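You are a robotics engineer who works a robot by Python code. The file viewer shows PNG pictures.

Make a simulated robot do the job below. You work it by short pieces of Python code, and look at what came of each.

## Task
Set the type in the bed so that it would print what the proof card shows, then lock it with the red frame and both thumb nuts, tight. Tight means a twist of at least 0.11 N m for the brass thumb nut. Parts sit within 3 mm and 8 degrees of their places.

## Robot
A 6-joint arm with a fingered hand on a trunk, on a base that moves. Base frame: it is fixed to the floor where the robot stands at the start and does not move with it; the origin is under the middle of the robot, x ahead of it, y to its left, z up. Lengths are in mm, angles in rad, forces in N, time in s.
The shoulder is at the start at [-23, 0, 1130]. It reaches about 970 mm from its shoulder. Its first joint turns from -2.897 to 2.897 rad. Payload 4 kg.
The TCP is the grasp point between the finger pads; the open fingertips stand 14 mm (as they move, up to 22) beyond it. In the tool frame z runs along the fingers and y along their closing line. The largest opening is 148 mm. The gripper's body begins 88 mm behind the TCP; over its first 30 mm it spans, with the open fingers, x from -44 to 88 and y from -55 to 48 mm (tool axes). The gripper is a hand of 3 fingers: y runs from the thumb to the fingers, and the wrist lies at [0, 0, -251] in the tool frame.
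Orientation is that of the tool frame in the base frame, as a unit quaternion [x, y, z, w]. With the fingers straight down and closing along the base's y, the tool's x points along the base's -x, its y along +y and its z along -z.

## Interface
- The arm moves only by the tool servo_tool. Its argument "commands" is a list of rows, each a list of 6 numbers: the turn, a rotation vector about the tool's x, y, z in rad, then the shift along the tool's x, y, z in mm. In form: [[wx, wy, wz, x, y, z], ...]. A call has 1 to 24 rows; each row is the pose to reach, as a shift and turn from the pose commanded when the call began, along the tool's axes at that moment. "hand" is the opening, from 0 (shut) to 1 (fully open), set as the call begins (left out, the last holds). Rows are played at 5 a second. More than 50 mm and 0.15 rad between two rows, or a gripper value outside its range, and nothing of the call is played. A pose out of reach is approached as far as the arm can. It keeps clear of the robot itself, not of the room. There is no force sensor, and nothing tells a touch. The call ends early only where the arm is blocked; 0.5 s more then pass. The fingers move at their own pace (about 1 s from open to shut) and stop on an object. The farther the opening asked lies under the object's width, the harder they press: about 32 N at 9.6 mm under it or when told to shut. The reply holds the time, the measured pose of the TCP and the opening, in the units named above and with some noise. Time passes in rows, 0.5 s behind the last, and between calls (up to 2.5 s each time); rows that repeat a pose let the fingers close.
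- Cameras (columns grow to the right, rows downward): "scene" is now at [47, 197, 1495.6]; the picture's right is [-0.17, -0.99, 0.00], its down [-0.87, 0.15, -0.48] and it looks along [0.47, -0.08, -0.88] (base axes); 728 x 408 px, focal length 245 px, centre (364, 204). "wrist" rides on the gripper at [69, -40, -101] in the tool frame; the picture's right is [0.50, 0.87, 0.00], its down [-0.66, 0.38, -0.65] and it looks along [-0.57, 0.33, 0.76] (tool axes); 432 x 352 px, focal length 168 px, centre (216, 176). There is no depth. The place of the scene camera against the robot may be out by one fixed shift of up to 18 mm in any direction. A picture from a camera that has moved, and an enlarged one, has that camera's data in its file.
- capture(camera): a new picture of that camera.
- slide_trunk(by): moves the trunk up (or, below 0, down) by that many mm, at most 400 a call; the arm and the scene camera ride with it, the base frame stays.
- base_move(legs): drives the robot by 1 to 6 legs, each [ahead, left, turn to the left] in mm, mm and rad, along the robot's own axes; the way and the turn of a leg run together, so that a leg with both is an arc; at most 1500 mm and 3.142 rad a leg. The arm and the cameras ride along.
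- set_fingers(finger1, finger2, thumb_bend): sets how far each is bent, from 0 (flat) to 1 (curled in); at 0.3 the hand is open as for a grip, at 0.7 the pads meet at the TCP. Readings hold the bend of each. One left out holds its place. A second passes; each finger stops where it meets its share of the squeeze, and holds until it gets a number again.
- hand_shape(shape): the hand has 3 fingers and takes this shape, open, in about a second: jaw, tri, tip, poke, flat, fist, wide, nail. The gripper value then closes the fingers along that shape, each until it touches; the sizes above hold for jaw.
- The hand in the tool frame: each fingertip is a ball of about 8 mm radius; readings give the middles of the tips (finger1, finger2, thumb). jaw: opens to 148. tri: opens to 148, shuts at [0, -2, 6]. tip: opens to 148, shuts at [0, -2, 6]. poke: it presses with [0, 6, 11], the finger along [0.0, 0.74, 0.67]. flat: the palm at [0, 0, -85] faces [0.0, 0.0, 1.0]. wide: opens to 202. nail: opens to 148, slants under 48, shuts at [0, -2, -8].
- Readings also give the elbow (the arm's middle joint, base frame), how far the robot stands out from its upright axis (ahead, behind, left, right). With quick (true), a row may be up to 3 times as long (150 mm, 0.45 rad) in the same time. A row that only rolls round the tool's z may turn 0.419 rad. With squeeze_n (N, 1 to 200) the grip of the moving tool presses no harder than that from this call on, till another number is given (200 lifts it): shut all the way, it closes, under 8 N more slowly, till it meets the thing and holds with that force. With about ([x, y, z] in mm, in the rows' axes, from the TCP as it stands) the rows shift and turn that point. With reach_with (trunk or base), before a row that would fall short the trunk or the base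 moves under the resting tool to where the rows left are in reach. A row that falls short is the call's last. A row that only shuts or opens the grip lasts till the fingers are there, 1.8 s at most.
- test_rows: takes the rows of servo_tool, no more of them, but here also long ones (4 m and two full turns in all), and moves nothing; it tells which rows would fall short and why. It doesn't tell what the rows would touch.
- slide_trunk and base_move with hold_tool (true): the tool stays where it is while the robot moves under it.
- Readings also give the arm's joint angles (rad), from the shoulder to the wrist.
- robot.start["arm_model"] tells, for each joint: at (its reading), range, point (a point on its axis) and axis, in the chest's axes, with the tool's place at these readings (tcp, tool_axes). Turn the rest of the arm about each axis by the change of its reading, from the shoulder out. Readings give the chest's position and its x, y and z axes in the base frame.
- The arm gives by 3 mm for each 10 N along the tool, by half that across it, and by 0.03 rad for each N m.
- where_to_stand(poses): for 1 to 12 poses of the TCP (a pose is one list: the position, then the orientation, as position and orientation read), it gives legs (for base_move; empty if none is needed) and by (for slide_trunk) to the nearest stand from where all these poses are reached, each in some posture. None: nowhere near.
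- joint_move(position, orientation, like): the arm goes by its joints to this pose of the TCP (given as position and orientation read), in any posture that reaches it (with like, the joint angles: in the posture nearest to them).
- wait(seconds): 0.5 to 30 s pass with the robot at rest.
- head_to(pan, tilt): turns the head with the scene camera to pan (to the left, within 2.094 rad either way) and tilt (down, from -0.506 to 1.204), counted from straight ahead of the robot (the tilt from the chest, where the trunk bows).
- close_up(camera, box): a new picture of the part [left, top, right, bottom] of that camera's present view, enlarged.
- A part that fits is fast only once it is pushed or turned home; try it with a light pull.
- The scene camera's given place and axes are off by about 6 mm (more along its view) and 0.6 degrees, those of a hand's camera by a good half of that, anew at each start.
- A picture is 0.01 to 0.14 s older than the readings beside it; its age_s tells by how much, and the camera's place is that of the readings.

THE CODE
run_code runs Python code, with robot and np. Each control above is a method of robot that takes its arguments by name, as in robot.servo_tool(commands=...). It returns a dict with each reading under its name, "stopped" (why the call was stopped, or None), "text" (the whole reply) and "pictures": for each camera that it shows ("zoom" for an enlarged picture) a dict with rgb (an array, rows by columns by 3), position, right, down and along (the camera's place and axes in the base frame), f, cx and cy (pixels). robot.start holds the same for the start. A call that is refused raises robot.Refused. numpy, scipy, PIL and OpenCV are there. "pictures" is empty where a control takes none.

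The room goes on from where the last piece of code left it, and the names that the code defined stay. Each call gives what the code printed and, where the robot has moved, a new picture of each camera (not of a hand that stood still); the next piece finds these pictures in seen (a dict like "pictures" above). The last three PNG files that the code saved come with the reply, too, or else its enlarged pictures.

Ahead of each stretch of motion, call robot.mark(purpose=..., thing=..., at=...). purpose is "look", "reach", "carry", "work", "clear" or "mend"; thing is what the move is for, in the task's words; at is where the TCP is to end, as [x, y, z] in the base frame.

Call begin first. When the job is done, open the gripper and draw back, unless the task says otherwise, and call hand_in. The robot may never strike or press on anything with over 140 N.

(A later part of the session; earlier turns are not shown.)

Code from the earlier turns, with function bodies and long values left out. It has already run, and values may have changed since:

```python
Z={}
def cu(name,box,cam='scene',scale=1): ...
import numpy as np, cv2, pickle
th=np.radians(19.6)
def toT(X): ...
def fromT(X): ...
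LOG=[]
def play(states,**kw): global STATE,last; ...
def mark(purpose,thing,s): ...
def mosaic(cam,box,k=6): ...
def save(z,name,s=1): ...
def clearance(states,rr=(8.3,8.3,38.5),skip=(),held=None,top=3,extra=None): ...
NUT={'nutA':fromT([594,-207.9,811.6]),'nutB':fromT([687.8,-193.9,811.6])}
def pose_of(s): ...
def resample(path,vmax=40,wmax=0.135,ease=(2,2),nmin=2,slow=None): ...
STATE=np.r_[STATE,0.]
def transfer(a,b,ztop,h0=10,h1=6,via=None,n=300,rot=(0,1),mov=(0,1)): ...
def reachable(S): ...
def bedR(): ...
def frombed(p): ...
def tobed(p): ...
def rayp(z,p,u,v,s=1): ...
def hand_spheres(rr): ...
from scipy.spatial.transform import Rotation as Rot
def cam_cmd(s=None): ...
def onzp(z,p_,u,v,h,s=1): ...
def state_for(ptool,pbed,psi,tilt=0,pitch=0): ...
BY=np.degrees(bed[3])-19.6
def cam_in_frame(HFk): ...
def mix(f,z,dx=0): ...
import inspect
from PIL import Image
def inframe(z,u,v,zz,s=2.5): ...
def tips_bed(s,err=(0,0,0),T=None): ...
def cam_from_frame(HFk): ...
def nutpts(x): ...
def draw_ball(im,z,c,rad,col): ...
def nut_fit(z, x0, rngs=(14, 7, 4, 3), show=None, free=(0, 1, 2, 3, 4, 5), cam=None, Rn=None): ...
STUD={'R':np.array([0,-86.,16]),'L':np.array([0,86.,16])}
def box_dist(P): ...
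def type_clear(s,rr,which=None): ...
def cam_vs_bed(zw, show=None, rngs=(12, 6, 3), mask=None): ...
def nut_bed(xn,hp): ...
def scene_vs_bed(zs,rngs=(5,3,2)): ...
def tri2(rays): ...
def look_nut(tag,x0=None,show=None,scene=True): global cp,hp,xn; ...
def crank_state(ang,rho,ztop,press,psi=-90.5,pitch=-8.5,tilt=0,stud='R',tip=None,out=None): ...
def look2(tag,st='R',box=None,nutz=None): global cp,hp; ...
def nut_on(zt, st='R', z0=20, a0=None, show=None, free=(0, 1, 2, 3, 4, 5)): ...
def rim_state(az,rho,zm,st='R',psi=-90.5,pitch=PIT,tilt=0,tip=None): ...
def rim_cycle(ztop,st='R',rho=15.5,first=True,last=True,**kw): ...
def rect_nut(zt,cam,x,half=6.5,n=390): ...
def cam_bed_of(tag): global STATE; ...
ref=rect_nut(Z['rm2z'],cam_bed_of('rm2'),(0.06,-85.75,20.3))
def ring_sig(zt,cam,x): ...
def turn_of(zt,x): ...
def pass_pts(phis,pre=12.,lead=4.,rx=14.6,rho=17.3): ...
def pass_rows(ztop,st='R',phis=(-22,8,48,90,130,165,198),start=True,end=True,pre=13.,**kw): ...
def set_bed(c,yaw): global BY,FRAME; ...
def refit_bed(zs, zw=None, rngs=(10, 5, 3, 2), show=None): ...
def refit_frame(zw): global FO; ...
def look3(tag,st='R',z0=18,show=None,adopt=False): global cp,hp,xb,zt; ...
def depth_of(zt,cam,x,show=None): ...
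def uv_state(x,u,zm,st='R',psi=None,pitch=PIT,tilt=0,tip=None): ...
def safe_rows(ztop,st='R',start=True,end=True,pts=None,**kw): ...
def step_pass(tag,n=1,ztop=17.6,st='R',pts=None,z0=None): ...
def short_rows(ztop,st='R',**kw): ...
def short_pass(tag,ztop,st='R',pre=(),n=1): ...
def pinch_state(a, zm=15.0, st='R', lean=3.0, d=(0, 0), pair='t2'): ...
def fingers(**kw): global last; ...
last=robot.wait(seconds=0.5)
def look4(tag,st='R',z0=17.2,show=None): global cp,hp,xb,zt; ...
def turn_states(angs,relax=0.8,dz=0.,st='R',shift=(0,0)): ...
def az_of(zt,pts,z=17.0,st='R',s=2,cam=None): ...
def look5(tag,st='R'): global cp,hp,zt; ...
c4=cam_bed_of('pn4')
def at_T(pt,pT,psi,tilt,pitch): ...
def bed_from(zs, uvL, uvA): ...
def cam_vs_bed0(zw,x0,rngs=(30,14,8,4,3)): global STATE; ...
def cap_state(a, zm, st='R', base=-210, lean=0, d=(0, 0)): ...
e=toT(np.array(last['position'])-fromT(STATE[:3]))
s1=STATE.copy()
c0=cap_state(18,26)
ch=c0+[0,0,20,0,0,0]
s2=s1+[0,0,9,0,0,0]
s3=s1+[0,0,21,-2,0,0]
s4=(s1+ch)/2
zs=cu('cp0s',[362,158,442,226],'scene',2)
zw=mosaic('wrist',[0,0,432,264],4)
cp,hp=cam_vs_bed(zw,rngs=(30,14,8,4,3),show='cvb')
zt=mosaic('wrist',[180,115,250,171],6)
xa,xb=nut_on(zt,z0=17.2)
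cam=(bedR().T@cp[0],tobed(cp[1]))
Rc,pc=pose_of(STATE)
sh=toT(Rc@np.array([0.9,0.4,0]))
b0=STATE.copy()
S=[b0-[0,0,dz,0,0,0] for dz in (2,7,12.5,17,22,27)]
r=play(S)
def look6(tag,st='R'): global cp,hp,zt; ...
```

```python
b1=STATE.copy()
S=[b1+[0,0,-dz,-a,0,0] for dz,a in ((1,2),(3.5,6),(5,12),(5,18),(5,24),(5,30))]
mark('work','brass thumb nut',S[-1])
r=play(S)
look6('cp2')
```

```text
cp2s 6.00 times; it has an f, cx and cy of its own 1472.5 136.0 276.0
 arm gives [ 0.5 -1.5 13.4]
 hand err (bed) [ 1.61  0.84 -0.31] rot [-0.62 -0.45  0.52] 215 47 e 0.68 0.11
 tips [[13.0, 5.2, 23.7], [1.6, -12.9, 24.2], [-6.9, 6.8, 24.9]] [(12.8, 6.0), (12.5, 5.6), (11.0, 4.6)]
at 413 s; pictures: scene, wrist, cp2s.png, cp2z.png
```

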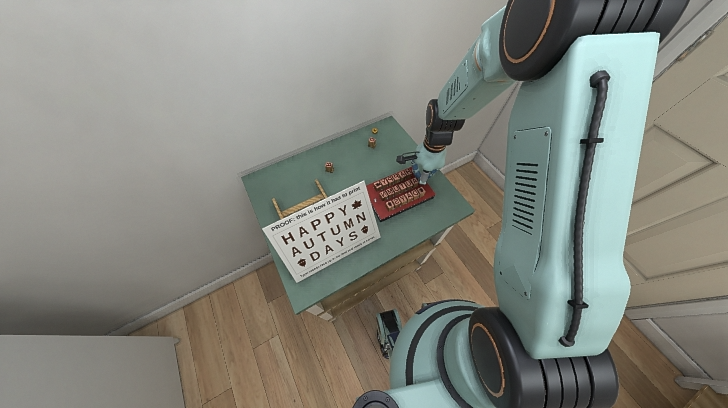

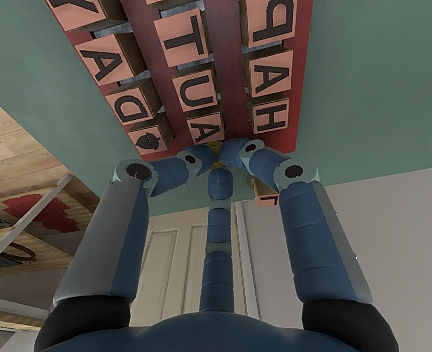

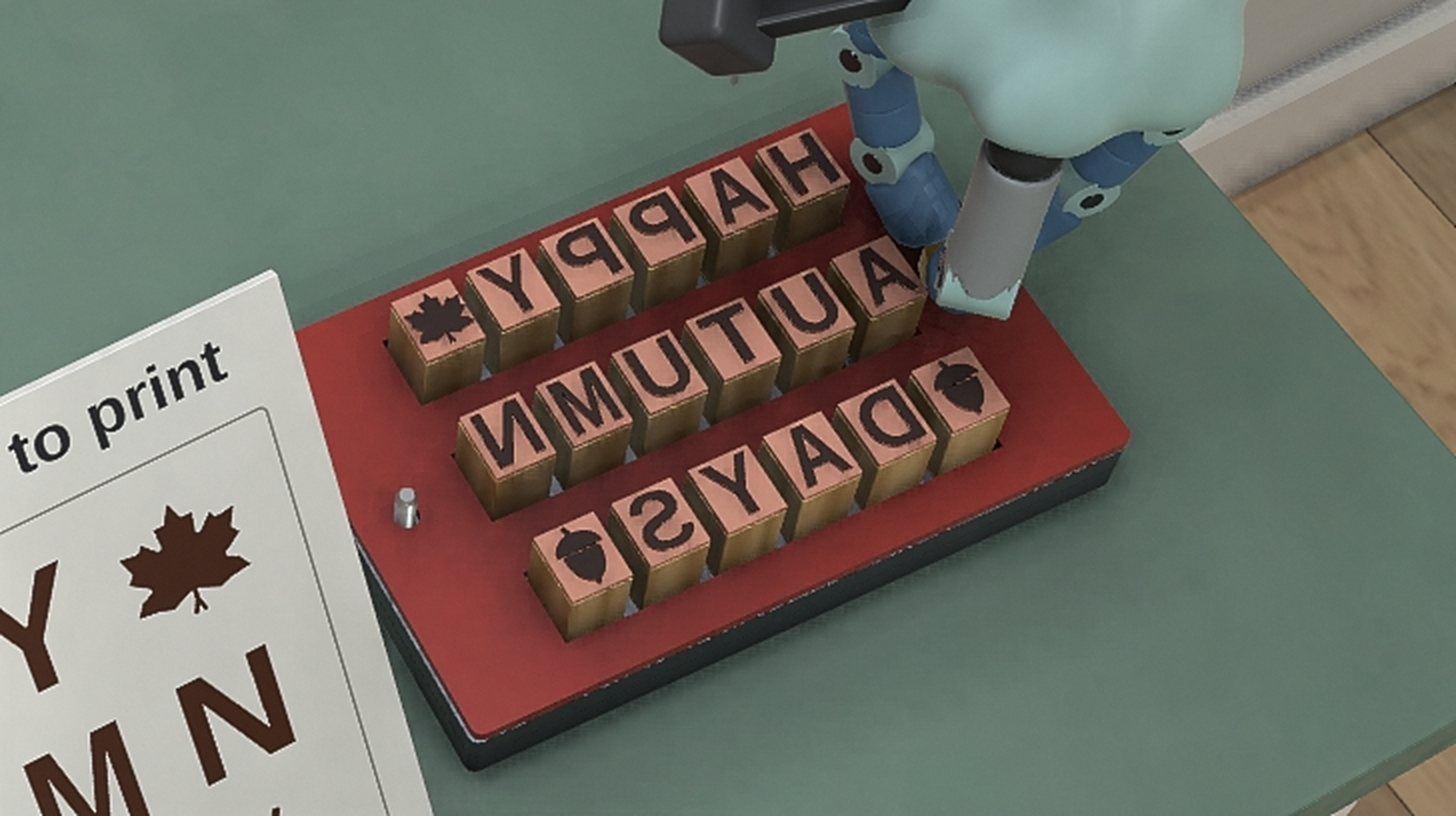

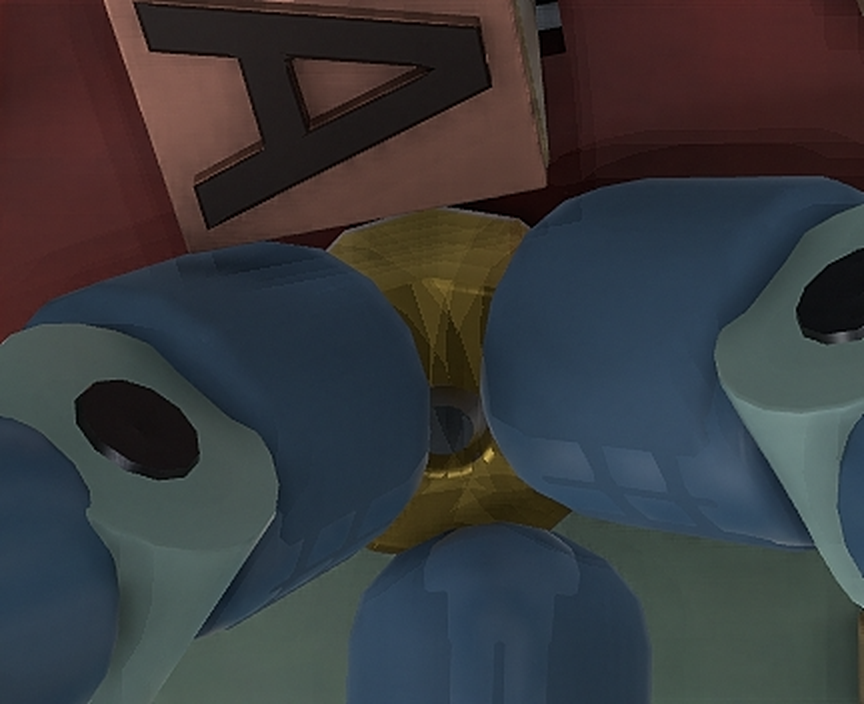

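```python
b2=STATE.copy()
S=[b2+[0,0,dz,0,0,0] for dz in (6,13,23,34)]
mark('clear','brass thumb nut',S[-1])
r=play(S)
zw=mosaic('wrist',[0,0,432,264],4); Z['cp3']=zw; cp,hp=cam_vs_bed(zw,rngs=(30,14,8,4,3))
zt=mosaic('wrist',[180,115,250,171],6); Z['cp3z']=zt; save(zt,'cp3z',2)
xa,xb=nut_on(zt,z0=17.2); turn_of(zt,xb)
cam=(bedR().T@cp[0],tobed(cp[1]))
Image.fromarray(np.hstack([ref,rect_nut(Z['pn4z'],c4,(-0.2,-85.73,16.74)),rect_nut(zt,cam,xb)])).save('rect.png')
```

```text
hand err (bed) [ 2.22 -0.24  1.64] rot [-0.31  0.03  0.25] 225 75 e 0.67 0.07
 nut [ -0.25 -85.9   16.56   0.     0.    22.45] n 39 e 0.64
 nut [  0.29 -85.88  16.76   1.5    0.15  24.15] n 40 e 0.32
 turn (mod 360) 307.9  corr 0.47 next 0.41
at 414 s; pictures: scene, wrist, cp3z.png, rect.png
```

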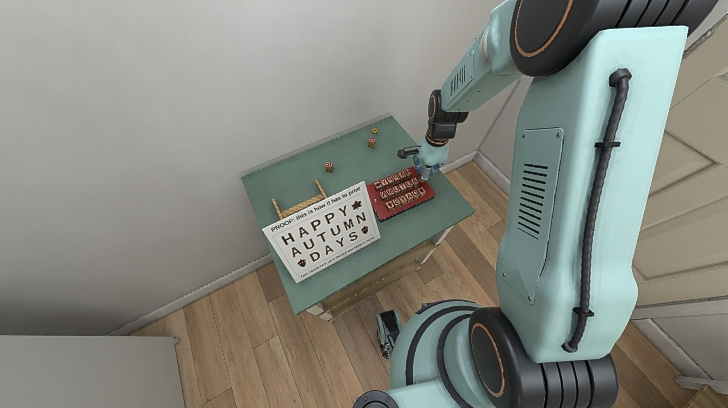

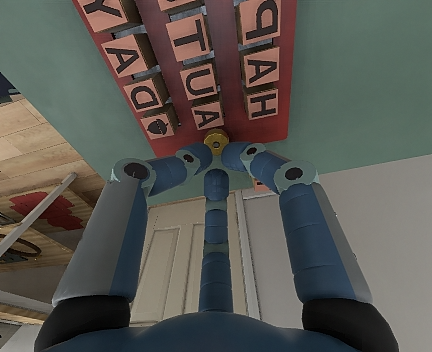

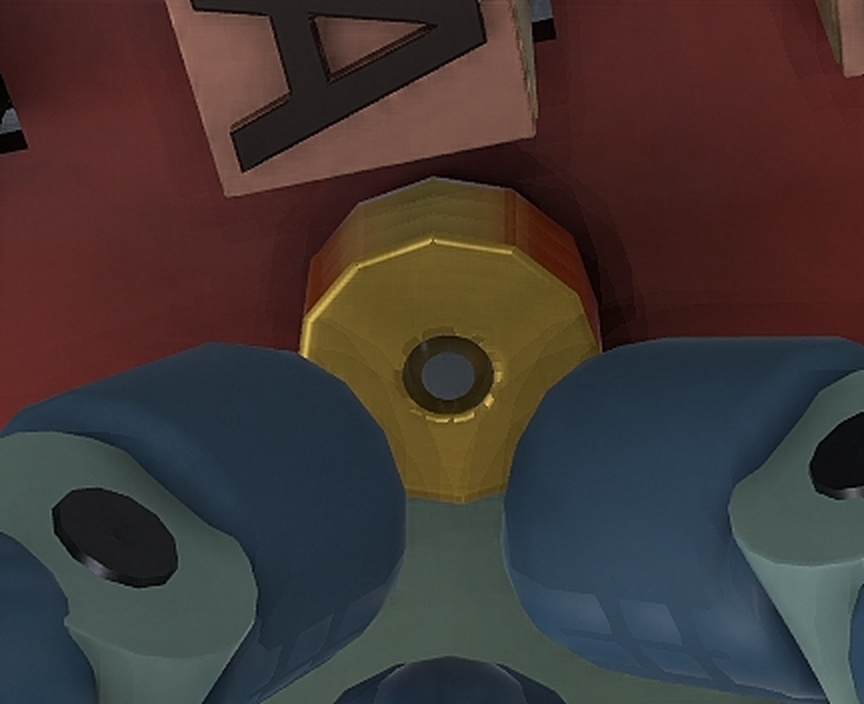

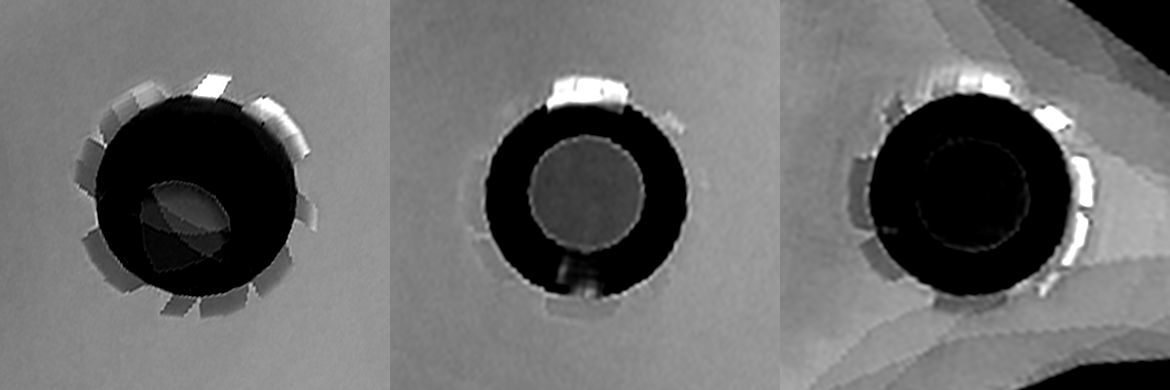

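```python
keep=STATE.copy(); STATE=Z['nA1']['state'].copy(); cA=cam_cmd(); STATE=keep
cA=(cA[0],cA[1]+np.array([0,0.3,0.6]))
pB=onzp(Z['nA1'],cA,249,934,811.5,1.4); pA=onzp(Z['nA1'],cA,643,432,811.5,1.4); print('B',toT(pB),'A',toT(pA))
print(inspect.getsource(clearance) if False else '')
NUT['nutA']=frombed(np.r_[STUD['R'][:2],16.7])
nB=np.array([687.8,-193.9])
for psi in (-180,-195,-210,-225):
    g=np.array([*nB,814.3,psi,0,0]); print(psi,clearance([g],rr=(26,26,26),skip=('table','nutB'),top=3),reachable([g]))
def lean_state(pt,pbed,psi,lean,az):
    dl=np.radians(az-psi); return state_for(pt,pbed,psi,lean*np.sin(dl),-lean*np.cos(dl))
print('studL',toT(frombed(STUD['L'])))
for a in (0,-8):
  for lean,az in ((0,-60),(3,-60),(5,-60),(5,-30),(7,-45)):
    out=[]
    for zb in (11,16,23,30,38):
        s=lean_state([0,0,15.4],np.r_[STUD['L'][:2],zb],BY-270+a,lean,az)
        cl=[c for c in clearance([s],rr=(17,17,17),top=30) if 'card' in c[1]]
        out.append((cl[0][0],cl[0][3],round(float(type_clear(s,(17,17,17))[0].min()),1)))
    print(a,lean,az,out)
```

```text
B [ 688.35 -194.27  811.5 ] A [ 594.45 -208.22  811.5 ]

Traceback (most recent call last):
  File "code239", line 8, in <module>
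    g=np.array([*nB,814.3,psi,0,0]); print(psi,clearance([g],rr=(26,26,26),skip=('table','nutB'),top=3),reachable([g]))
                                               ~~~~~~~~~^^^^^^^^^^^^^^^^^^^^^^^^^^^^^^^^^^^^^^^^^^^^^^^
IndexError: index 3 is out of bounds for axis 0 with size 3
at 414 s; pictures: none, as the robot has not moved
```

```python
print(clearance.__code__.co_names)
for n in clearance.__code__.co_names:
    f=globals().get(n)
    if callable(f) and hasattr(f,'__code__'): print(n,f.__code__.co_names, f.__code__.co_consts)
import traceback
try: clearance([np.array([*nB,814.3,-195,0,0])],rr=(26,26,26))
except Exception: traceback.print_exc()
```

```text
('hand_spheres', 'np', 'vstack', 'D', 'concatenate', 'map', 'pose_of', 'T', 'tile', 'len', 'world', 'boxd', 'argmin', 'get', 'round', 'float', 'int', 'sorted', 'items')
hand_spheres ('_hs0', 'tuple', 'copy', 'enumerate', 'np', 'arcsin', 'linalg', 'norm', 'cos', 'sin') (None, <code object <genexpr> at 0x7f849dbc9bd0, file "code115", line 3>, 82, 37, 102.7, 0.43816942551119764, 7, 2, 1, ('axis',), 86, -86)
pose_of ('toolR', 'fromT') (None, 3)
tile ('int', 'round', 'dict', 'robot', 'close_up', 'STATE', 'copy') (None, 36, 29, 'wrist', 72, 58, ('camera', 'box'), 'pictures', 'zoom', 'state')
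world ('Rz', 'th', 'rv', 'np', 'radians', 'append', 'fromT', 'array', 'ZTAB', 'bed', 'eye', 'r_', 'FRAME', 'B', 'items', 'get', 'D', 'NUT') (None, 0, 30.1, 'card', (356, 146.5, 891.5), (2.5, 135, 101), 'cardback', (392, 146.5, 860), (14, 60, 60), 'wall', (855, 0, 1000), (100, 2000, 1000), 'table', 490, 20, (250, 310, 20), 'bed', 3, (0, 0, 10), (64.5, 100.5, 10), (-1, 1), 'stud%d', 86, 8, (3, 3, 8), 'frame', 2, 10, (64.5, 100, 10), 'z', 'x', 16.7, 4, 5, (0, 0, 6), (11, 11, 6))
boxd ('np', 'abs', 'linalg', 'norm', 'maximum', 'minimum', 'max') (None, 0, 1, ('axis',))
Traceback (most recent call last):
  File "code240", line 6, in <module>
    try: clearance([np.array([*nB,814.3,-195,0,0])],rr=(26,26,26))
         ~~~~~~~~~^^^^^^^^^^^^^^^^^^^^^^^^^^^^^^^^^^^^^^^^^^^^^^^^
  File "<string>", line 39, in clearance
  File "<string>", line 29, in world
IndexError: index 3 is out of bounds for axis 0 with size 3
at 414 s; pictures: none, as the robot has not moved
```

```python
def Ry_(a): return Rot.from_rotvec([0,np.radians(a),0]).as_matrix()
BOXES={'card':(np.array([356,146.5,891.5]),Ry_(30.1),np.array([2.5,135,101.])),'cardback':(np.array([392,146.5,860.]),np.eye(3),np.array([14,60,60.])),
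 'cardbase':(np.array([364,146.5,802.]),np.eye(3),np.array([60,135,3.])),'wall':(np.array([855,0,1000.]),np.eye(3),np.array([100,2000,1000.]))}
for n,p in (('O',(634,-148)),('L',(441,-270)),('E',(454,32)),('R',(609,36))): BOXES[n]=(np.array([*p,816.]),np.eye(3),np.array([15,15,17.]))
def room_clear(S,rr,top=3):
    Hs=hand_spheres(rr); best={}
    for k,s in enumerate(S):
        Rc,pc=pose_of(s); P=np.array([toT(pc+Rc@h[:3]) for h in Hs])
        for n,(c,R_,h) in BOXES.items():
            q=np.abs((P-c)@R_)-h; d=np.linalg.norm(np.clip(q,0,None),axis=1)+np.minimum(q.max(1),0)-Hs[:,3]; j=int(np.argmin(d))
            if n not in best or d[j]<best[n][0]: best[n]=(round(float(d[j]),1),n,k,j)
    return sorted(best.values())[:top]
print(BOXES['card'][0]+Ry_(30.1)@np.array([0,-135,101.]))
nB=np.array([688.0,-193.8])
for psi in (-180,-195,-210,-225):
    g=np.array([*nB,814.3,psi,0,0]); print(psi,room_clear([g],(26,26,26)),reachable([g]))
def lean_state(pt,pbed,psi,lean,az):
    dl=np.radians(az-psi); return state_for(pt,pbed,psi,lean*np.sin(dl),-lean*np.cos(dl))
print('studL',toT(frombed(STUD['L'])))
for a in (0,-8):
  for lean,az in ((0,-60),(3,-60),(5,-60),(5,-30),(7,-45)):
    out=[]
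    for zb in (11,16,23,30,38):
        s=lean_state([0,0,15.4],np.r_[STUD['L'][:2],zb],BY-270+a,lean,az)
        cl=room_clear([s],(17,17,17))[0]
        out.append((cl[0],cl[3],round(float(type_clear(s,(17,17,17))[0].min()),1)))
    print(a,lean,az,out)
```

```text
[406.65  11.5  978.88]
-180 [(12.0, 'wall', 0, 30), (19.8, 'O', 0, 16), (150.9, 'R', 0, 31)] would fall short: row 1 (row 1: the arm is stretched; short by 15.0 mm and 0.035 rad; no clear posture reaches the last pose from here; it does with the base 100.0 mm ahead and 0.0 to the left; it does with the tool turned by [0.175, -0.489, 0.0] rad about the base axes; with reach_with the robot looks for a place from which the rows are in reach)
-195 [(10.3, 'O', 0, 16), (12.0, 'wall', 0, 30), (147.8, 'R', 0, 31)] would fall short: row 1 (row 1: the arm is stretched; short by 15.0 mm and 0.035 rad; no clear posture reaches the last pose from here; it does with the base 100.0 mm ahead and 0.0 to the left; it does with the tool turned by [0.401, -0.332, 0.0] rad about the base axes; with reach_with the robot looks for a place from which the rows are in reach)
-210 [(2.8, 'O', 0, 16), (6.4, 'wall', 0, 4), (152.4, 'R', 0, 31)] would fall short: row 1 (row 1: the arm is stretched; short by 15.0 mm and 0.017 rad; no clear posture reaches the last pose from here; it does with the base 100.0 mm ahead and 0.0 to the left; it does with the tool turned by [0.297, -0.436, 0.0] rad about the base axes; with reach_with the robot looks for a place from which the rows are in reach)
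-225 [(0.9, 'wall', 0, 4), (2.3, 'O', 0, 16), (163.9, 'R', 0, 31)] would fall short: row 1 (row 1: the arm is stretched; short by 15.0 mm and 0.0 rad; no clear posture reaches the last pose from here; it does with the base 100.0 mm ahead and 0.0 to the left; it does with the tool turned by [0.175, -0.489, 0.0] rad about the base axes; with reach_with the robot looks for a place from which the rows are in reach)
studL [412.47 -31.08 835.64]
0 0 -60 [(2.3, 27, 0.6), (1.9, 27, 2.9), (-0.6, 25, 4.8), (-2.8, 25, 9.3), (-4.9, 25, 15.9)]
0 3 -60 [(8.9, 25, -0.3), (7.1, 25, 2.0), (4.7, 25, 4.2), (2.7, 25, 8.5), (0.8, 25, 15.0)]
0 5 -60 [(12.4, 25, -1.1), (10.7, 25, 1.0), (8.4, 25, 3.8), (6.4, 25, 8.0), (4.7, 25, 14.5)]
0 5 -30 [(10.5, 27, -1.2), (9.8, 27, 1.0), (8.1, 25, 4.1), (5.6, 25, 8.1), (3.4, 25, 14.5)]
0 7 -45 [(16.4, 25, -2.5), (14.6, 25, -0.1), (12.1, 25, 3.6), (9.9, 25, 7.5), (8.1, 25, 13.9)]
-8 0 -60 [(2.3, 27, 0.6), (1.9, 27, 0.6), (1.8, 27, 2.8), (-0.3, 25, 7.8), (-2.8, 25, 14.8)]
-8 3 -60 [(8.6, 24, -0.3), (8.5, 24, 0.3), (7.4, 25, 2.1), (5.0, 25, 6.9), (2.9, 25, 13.9)]
-8 5 -60 [(12.3, 24, -1.1), (12.1, 24, 0.1), (11.0, 25, 1.6), (8.8, 25, 6.4), (6.9, 25, 13.3)]
-8 5 -30 [(9.2, 24, -1.4), (8.7, 24, 0.5), (8.3, 24, 1.9), (8.3, 24, 6.5), (6.2, 25, 13.4)]
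-8 7 -45 [(14.3, 24, -2.7), (13.8, 24, -0.1), (13.4, 24, 1.4), (12.5, 25, 5.9), (10.7, 25, 12.7)]
at 414 s; pictures: scene, wrist
```

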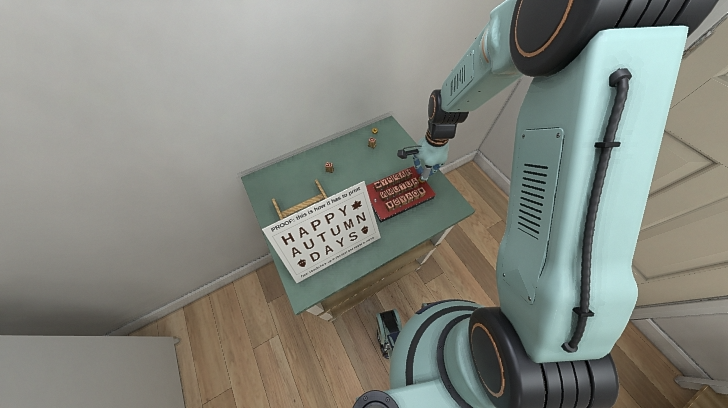

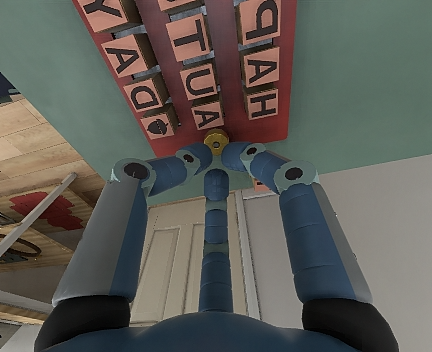

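```python
def lean_T(pt,pT,psi,lean,az):
    dl=np.radians(az-psi); return at_T(np.array(pt,float),np.array(pT,float),psi,lean*np.sin(dl),-lean*np.cos(dl))
for lean in (1,2,3,4,5,6,8):
    g=lean_T([0,0,5.8],[*nB,808.5],-170,lean,164)
    print(lean,reachable([g+[0,0,50,0,0,0],g])[:110])
g=np.array([*nB,814.3,-170,0,0]); Rc,pc=pose_of(g)
q=Rot.from_matrix(Rc).as_quat()
print(robot.where_to_stand(poses=[[*map(float,pc),*map(float,q)]])['text'])
```

```text
1 would fall short: row 1, 2 (row 1: the arm is stretched; short by 9.0 mm and 0.017 rad; no clear posture reach
2 would fall short: row 1, 2 (row 1: the arm is stretched; short by 3.0 mm and 0.017 rad; no clear posture reach
3 would fall short: row 2 (row 2: the arm is stretched; short by 13.0 mm and 0.0 rad; no clear posture reaches t
4 every row is in reach
5 every row is in reach
6 every row is in reach
8 every row is in reach
legs: [[450.0, -450.0, 0.0]]
by: 0.0
at 414 s; pictures: scene, wrist
```

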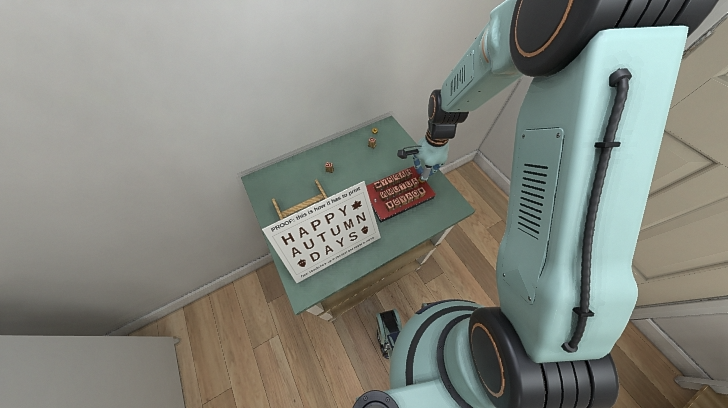

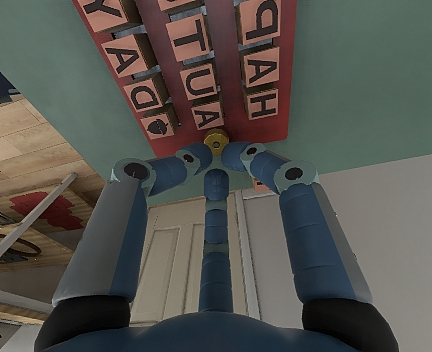

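```python
for psi in (-235,-240,-245,-250,-255):
    g=lean_T([0,0,5.8],[*nB,809],psi,5,164); print(psi,np.round(g,1),room_clear([g,g+[0,0,30,0,0,0]],(25,25,25)),reachable([g+[0,0,50,0,0,0],g])[:40])
g=lean_T([0,0,5.8],[*nB,809],-247,5,164)
for a in (10,0,-10,-18):
    out=[]
    for zb in (11,16,23,30,38):
        s=state_for([0,0,15.4],np.r_[STUD['L'][:2],zb],BY-150+a,g[4],g[5])
        cl=room_clear([s],(17,17,17))[0]
        out.append((cl[0],cl[3],round(float(type_clear(s,(17,17,17))[0].min()),1)))
    print(a,out)
# the turn of nut B, from the earlier picture
cam=(np.array([[np.cos(th),np.sin(th),0],[-np.sin(th),np.cos(th),0],[0,0,1]])@cA[0],toT(cA[1])) if abs(th)<1 else None
for u,v in [(160,917),(181,897),(222,885),(266,884),(308,893),(339,916)]:
    o_,d=rayp(Z['nA1'],cam,u,v,1.4); p=o_+d*(811.5-o_[2])/d[2]-toT(pB); print(round(np.degrees(np.arctan2(p[1],p[0]))%30,1),round(np.hypot(*p[:2]),1),end=' | ')
```

```text
-235 [ 687.5 -193.7  814.8 -235.     3.1   -3.9] [(2.6, 'O', 0, 17), (4.0, 'wall', 1, 4), (159.8, 'R', 0, 18)] every row is in reach
-240 [ 687.5 -193.7  814.8 -240.     3.5   -3.6] [(3.8, 'wall', 1, 4), (5.4, 'O', 0, 17), (158.1, 'R', 0, 18)] every row is in reach
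-245 [ 687.5 -193.7  814.8 -245.     3.8   -3.3] [(4.0, 'wall', 1, 4), (8.5, 'O', 0, 17), (156.8, 'R', 0, 18)] every row is in reach
-250 [ 687.5 -193.7  814.8 -250.     4.    -2.9] [(4.6, 'wall', 0, 4), (11.9, 'O', 0, 17), (156.1, 'R', 0, 18)] every row is in reach
-255 [ 687.5 -193.7  814.8 -255.     4.3   -2.6] [(0.1, 'wall', 1, 31), (15.5, 'O', 0, 17), (155.9, 'R', 0, 18)] every row is in reach
10 [(8.0, 21, -0.6), (6.8, 21, -0.6), (5.4, 21, 1.2), (4.5, 21, 6.3), (4.0, 21, 13.4)]
0 [(9.1, 21, -0.1), (7.7, 21, 2.2), (6.1, 21, 3.9), (4.8, 21, 8.2), (3.9, 21, 14.8)]
-10 [(10.9, 21, -0.8), (9.4, 21, -0.8), (7.5, 21, 1.4), (5.9, 21, 6.6), (4.6, 21, 13.7)]
-18 [(8.6, 26, -3.5), (8.6, 26, -2.9), (8.6, 26, -0.2), (7.3, 21, 5.6), (5.8, 21, 13.1)]
21.0 11.1 | 21.0 10.6 | 17.5 10.8 | 19.8 11.7 | 25.8 12.7 | 29.3 12.7 |
at 414 s; pictures: scene, wrist
```

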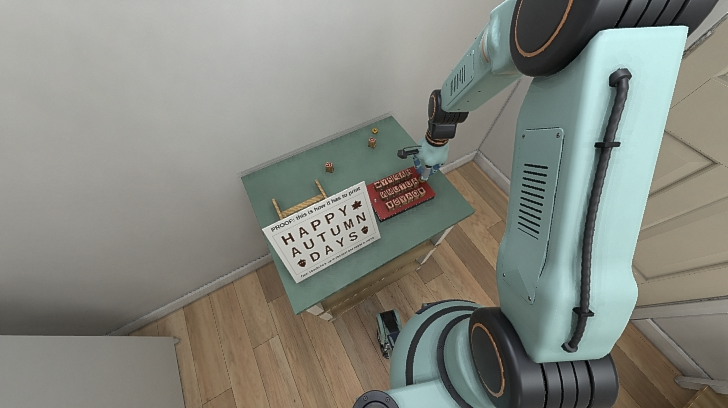

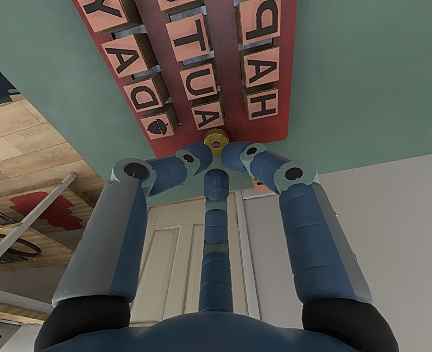

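```python
gB=lean_T([0,0,5.8],[nB[0]-0.2,nB[1]-0.5,811.0],-174,5,164)
print(np.round(gB,1),room_clear([gB,gB+[0,0,30,0,0,0]],(25,25,25)))
for a in (8,0,-10):
    out=[]
    for zb in (11,16,23,30,38):
        s=state_for([0,0,15.4],np.r_[STUD['L'][:2],zb],BY-30+a,gB[4],gB[5])
        cl=room_clear([s],(17,17,17))[0]
        out.append((cl[0],cl[3],round(float(type_clear(s,(17,17,17))[0].min()),1)))
    print(a,out)
path=transfer(STATE,gB,ztop=880,h0=3,h1=22,rot=(0.0,0.7))
S=list(resample(path,vmax=42,wmax=0.12,ease=(2,3))); S.insert(-1,gB+[0,0,3,0,0,0])
print(np.round(S,1)); print(room_clear(path[::3],(25,25,25)),min(type_clear(s,(25,25,25))[0].min() for s in path[::5]),reachable(S)[:200])
```

```text
[ 687.3 -194.2  816.8 -174.    -1.9   -4.6] [(23.6, 'O', 0, 16), (26.5, 'wall', 0, 11), (149.9, 'R', 0, 31)]
8 [(10.3, 23, -0.0), (8.6, 23, 0.0), (6.4, 23, 2.4), (4.5, 23, 7.7), (2.8, 23, 14.8)]
0 [(12.6, 23, 0.6), (10.9, 23, 2.4), (8.5, 23, 3.8), (6.5, 23, 8.0), (4.6, 23, 14.4)]
-10 [(11.9, 22, -0.6), (11.7, 22, -0.6), (11.6, 23, 1.0), (9.4, 23, 6.0), (7.5, 23, 13.0)]
[[ 406.9 -202.3  876.4 -223.9   -0.1   -0.1]
 [ 419.1 -202.   878.4 -219.7   -0.2   -0.5]
 [ 438.1 -201.4  879.6 -213.3   -0.4   -1.1]
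 [ 458.3 -200.8  880.  -207.    -0.7   -1.7]
 [ 479.7 -200.2  880.  -200.6   -0.9   -2.2]
 [ 502.7 -199.5  880.  -194.3   -1.1   -2.8]
 [ 528.2 -198.8  880.  -187.9   -1.4   -3.4]
 [ 558.  -197.9  880.  -181.6   -1.6   -4. ]
 [ 595.6 -196.8  880.  -175.8   -1.8   -4.5]
 [ 634.5 -195.7  879.8 -174.    -1.9   -4.6]
 [ 671.7 -194.6  869.9 -174.    -1.9   -4.6]
 [ 686.8 -194.2  846.  -174.    -1.9   -4.6]
 [ 687.3 -194.2  826.5 -174.    -1.9   -4.6]
 [ 687.3 -194.2  819.8 -174.    -1.9   -4.6]
 [ 687.3 -194.2  816.8 -174.    -1.9   -4.6]]
[(23.6, 'O', 107, 16), (26.5, 'wall', 103, 11), (39.7, 'L', 21, 7)] 12.226768503835324 every row is in reach
at 414 s; pictures: scene, wrist
```

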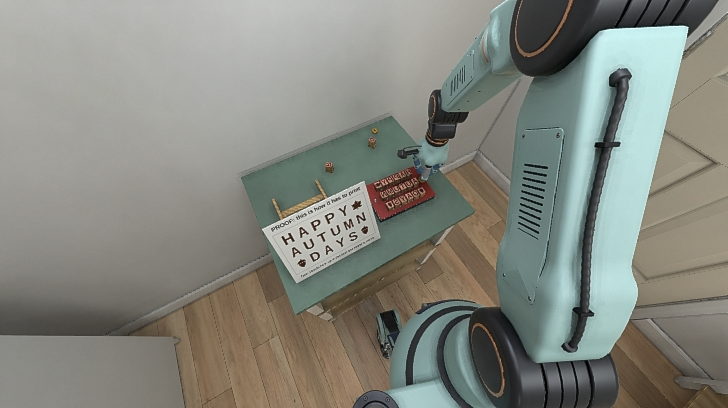

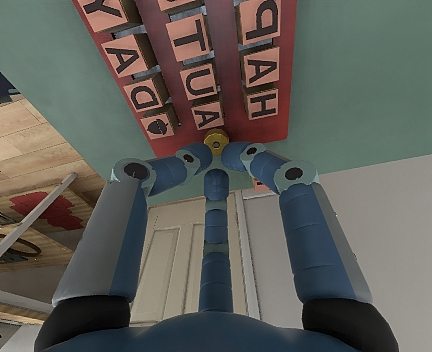

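```python
mark('reach','second thumb nut',gB)
r=play(S[:-1],hand=0.18,squeeze_n=12)
print(r['position'],fromT(STATE[:3]),r['fingertips'],r['joint angles'])
zt=mosaic('wrist',[150,120,285,205],6); Z['nB1']=zt; save(zt,'nB1',1.5)
Rc,pc=pose_of(STATE); nz=Rc.T@np.array([0,0,-1.]); lx,ly=np.degrees(-nz[1]),np.degrees(nz[0]); print(lx,ly)
xn=nut_fit(zt,[0,0,8.5,lx,ly,15],rngs=(22,10,5,3),free=(0,1,2,5))
xn=nut_fit(zt,xn,rngs=(4,3),show='nf')
```

```text
[713.3, 47.2, 820.7] [712.62  47.65 819.78] [[22.2, 12.6, 6.3], [-22.1, 13.8, 6.1], [0.1, -25.9, 6.4]] [-0.065, 1.312, 0.0, 0.449, -0.01, 1.171, -0.374]
4.630862552712705 1.8665726606743065
 nut [-1.16  0.4   9.79  4.63  1.87 14.28] n 75 e 0.38
 nut [-1.16  0.4   9.77  4.63  1.95 14.11] n 75 e 0.43
at 418 s; pictures: scene, wrist, nB1.png, nf.png
```

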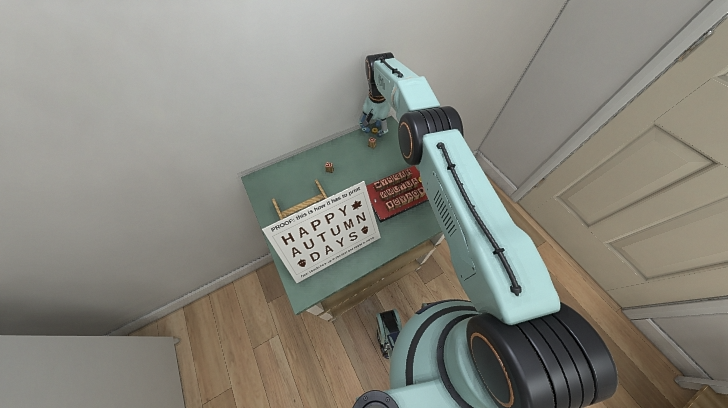

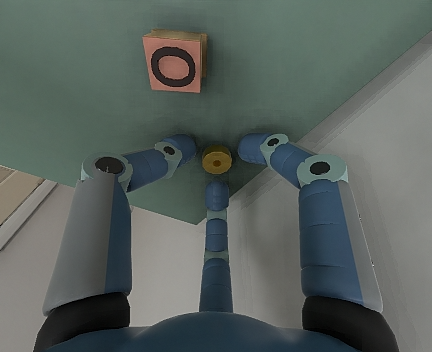

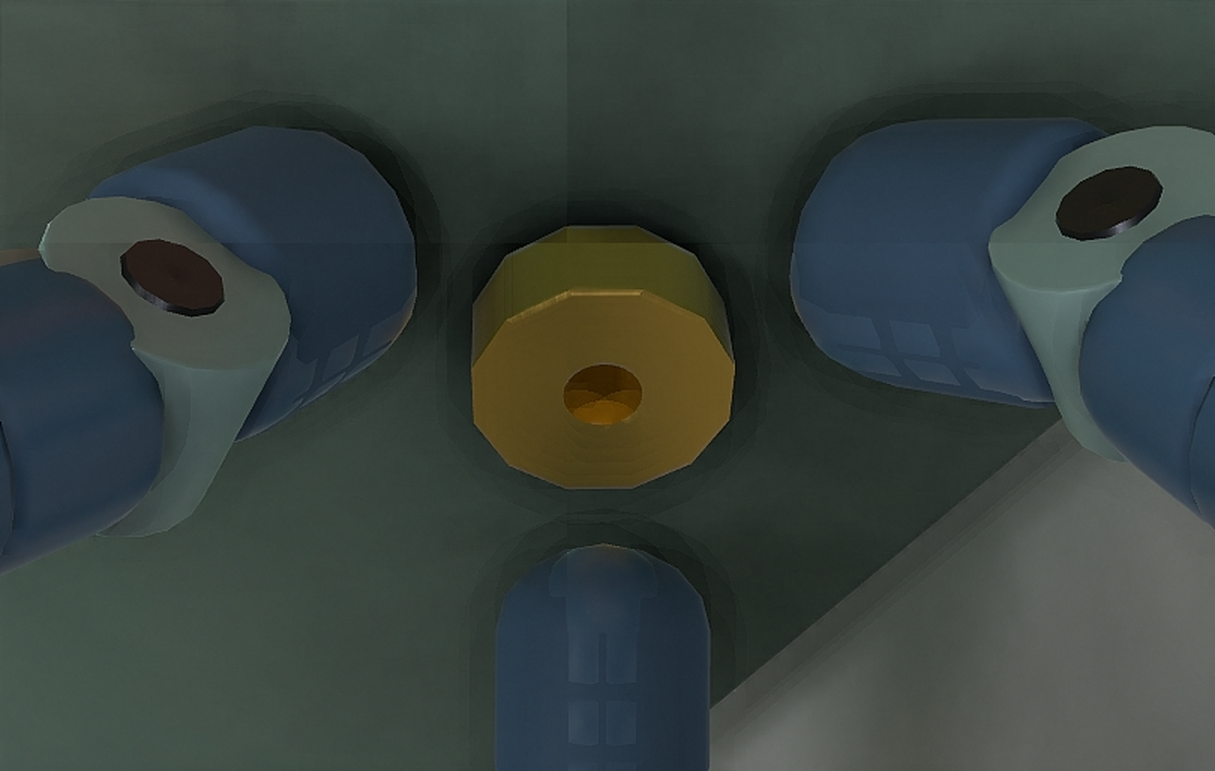

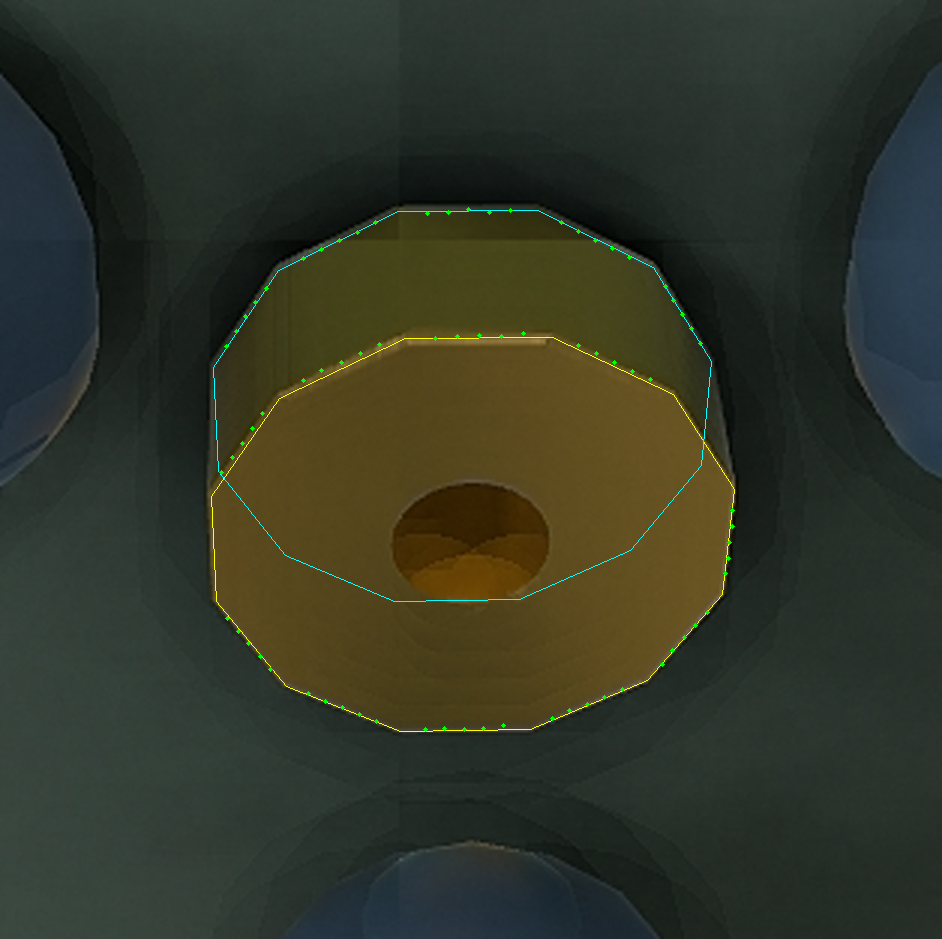

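```python
import inspect
zt=mosaic('wrist',[170,120,262,200],6); save(zt,'nb',2)
xn=nut_fit(zt,xn,rngs=(10,6,4,3),show='nbfit')
r=robot.capture(camera='scene'); Image.fromarray(r['pictures']['scene']['rgb']).resize((1456,816),Image.LANCZOS).save('sc.png')
# history of the first nut's grip
for i,(s,r) in enumerate(LOG):
    if r['shape']=='wide': print(i,np.round(s,1).tolist(),r['clock'],r['finger_gap'],np.round(toT(np.array(r['position']))-s[:3],1))
```

```text
nut [-1.16  0.41  9.82  4.49  1.68 14.06] n 75 e 0.30
107 [550.5, 169.8, 814.0, -179.9, 0.0, 0.0] 280.1 201.5 [-0.4  0.4 -0.5]
108 [550.5, 169.8, 814.0, -179.9, 0.0, 0.0] 282.0 174.7 [-0.5  0.6 -0.4]
109 [550.5, 169.8, 844.0, -179.9, 0.0, 0.0] 283.7 165.3 [-1.3 -0.7 -0.7]
110 [539.2, 171.9, 813.1, -179.6, 0.0, -1.5] 285.4 201.1 [-1.1 -1.9  1.2]
111 [539.2, 171.9, 813.1, -179.6, 0.0, -1.5] 287.5 147.4 [-1.1 -0.2  3.4]
112 [539.2, 171.9, 841.1, -179.6, 0.0, -1.5] 289.1 151.1 [-0.8 -0.9  1.1]
113 [530.7, 172.8, 847.0, -179.0, 0.0, 0.0] 290.3 97.1 [-1.3 -0.3  0.4]
123 [432.9, -76.1, 870.6, -90.5, 0.0, 8.0] 318.1 29.7 [ 0.  -0.7  0.5]
124 [433.8, -81.1, 859.8, -90.5, 0.0, 8.0] 319.9 30.4 [0.2 1.8 3.6]
125 [452.4, -76.8, 863.0, -90.5, 0.0, 8.0] 321.8 29.5 [-0.3  0.   3. ]
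126 [486.9, -11.8, 855.6, -90.5, 0.0, 0.0] 325.6 29.2 [-1.  -0.   0.5]
127 [433.4, -84.1, 861.7, -90.5, 0.0, 8.0] 328.9 36.0 [-0.8 -0.7  1.4]
128 [432.8, -86.0, 860.7, -95.0, 3.0, 8.0] 330.4 35.3 [ 0.5 -1.3  3.4]
129 [433.3, -90.4, 856.4, -92.3, 3.0, -9.0] 332.0 35.5 [ 0.1 -0.5  4. ]
130 [433.8, -90.9, 854.8, -91.5, 3.0, -13.5] 333.2 34.7 [ 0.2 -1.6  4.1]
131 [593.8, -208.2, 816.4, -80.0, 0.0, 0.0] 335.7 34.8 [-0.3 -0.9  0.6]
132 [594.5, -208.1, 814.1, -80.0, 0.0, 0.0] 336.8 15.7 [-0.1  1.5  1.9]
133 [411.2, -207.8, 858.9, -81.5, 0.0, 0.0] 339.3 17.7 [-0.1 -0.3 -0.3]
134 [409.9, -208.2, 848.1, -81.0, 0.0, 0.0] 340.7 17.7 [ 0.  -0.4  0.4]
135 [409.8, -207.8, 845.3, -91.0, 0.0, 0.0] 341.7 17.5 [-0.3 -0.5  0.6]
136 [410.2, -207.8, 842.8, -96.0, 0.0, 0.0] 342.5 17.0 [-1.  -1.7  1.5]
137 [410.2, -207.7, 845.9, -97.0, 0.0, 0.0] 343.3 16.3 [-0.8 -0.4  0.6]
138 [410.3, -208.5, 848.1, -90.5, 0.0, 0.0] 344.6 27.5 [ 1.1 -1.   0.8]
139 [410.3, -208.5, 868.1, -90.5, 0.0, 0.0] 345.4 25.5 [-0.3 -1.4  0.1]
140 [412.3, -139.4, 862.2, -90.5, 0.0, -8.5] 347.2 132.0 [-0.7 -0.1  3. ]
141 [412.5, -139.1, 861.4, -90.5, 0.0, -8.5] 350.9 131.4 [1.3 0.9 5.2]
142 [394.1, -126.1, 873.8, -90.5, 0.0, -12.5] 354.0 132.3 [-0.6  0.9  1.6]
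143 [432.5, -125.7, 873.8, -90.5, 0.0, -12.5] 354.8 132.3 [-1.4  1.   0.5]
144 [416.3, -148.4, 857.6, -90.5, 0.0, -12.5] 356.2 133.3 [-0.   0.8 -1.3]
145 [431.5, -131.0, 873.1, -90.5, 0.0, -12.5] 358.1 132.0 [-0.1 -2.3  0.3]
146 [431.5, -131.0, 871.5, -90.5, 0.0, -12.5] 362.9 132.1 [-0.7 -1.4 -0.6]
147 [431.5, -129.5, 870.7, -90.5, 0.0, -12.5] 367.7 133.0 [-1.2 -1.3  0.1]
148 [403.5, -140.4, 855.6, -100.7, 0.0, -12.5] 368.9 133.0 [ 1.4 -1.   0.5]
149 [391.1, -132.3, 855.6, -100.7, 0.0, -12.5] 370.0 135.3 [ 1.2 -3.9  0.1]
150 [407.2, -141.0, 870.9, -100.7, 0.0, -12.5] 373.7 132.2 [ 1.4  0.9 -0.3]
151 [410.3, -127.0, 870.7, -101.8, 0.0, -12.5] 376.6 132.2 [-1.7 -0.2  0.7]
152 [410.3, -127.0, 870.2, -101.8, 0.0, -12.5] 379.3 131.5 [-0.6  1.1 -0.9]
153 [410.3, -127.0, 869.9, -101.8, 0.0, -12.5] 382.0 131.4 [-0.3 -2.7  0.1]
154 [403.6, -134.7, 869.6, -101.8, 0.0, -12.5] 384.2 131.7 [-1.7 -1.8 -1.5]
155 [403.6, -134.7, 869.4, -101.8, 0.0, -12.5] 386.2 131.8 [-1.8 -1.4 -0.5]
156 [375.9, -180.1, 872.7, -129.8, 2.6, -1.5] 387.5 201.3 [-1.4 -1.7 -0.2]
170 [401.9, -203.2, 868.2, -195.5, 0.0, 0.0] 408.6 33.9 [ 0.  -1.4 -0.4]
171 [402.6, -202.4, 841.2, -195.5, 0.0, 0.0] 411.3 10.8 [ 2.7 -2.6  8.5]
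172 [402.6, -202.4, 836.2, -225.5, 0.0, 0.0] 413.0 8.0 [ 0.5 -1.5 13.4]
173 [402.6, -202.4, 870.2, -225.5, 0.0, 0.0] 414.4 9.9 [ 2.1 -2.3  1.4]
174 [687.3, -194.2, 819.8, -174.0, -1.9, -4.6] 417.8 36.4 [ 0.5 -0.7  0.9]
at 418 s; pictures: nb.png, nbfit.png, sc.png
```

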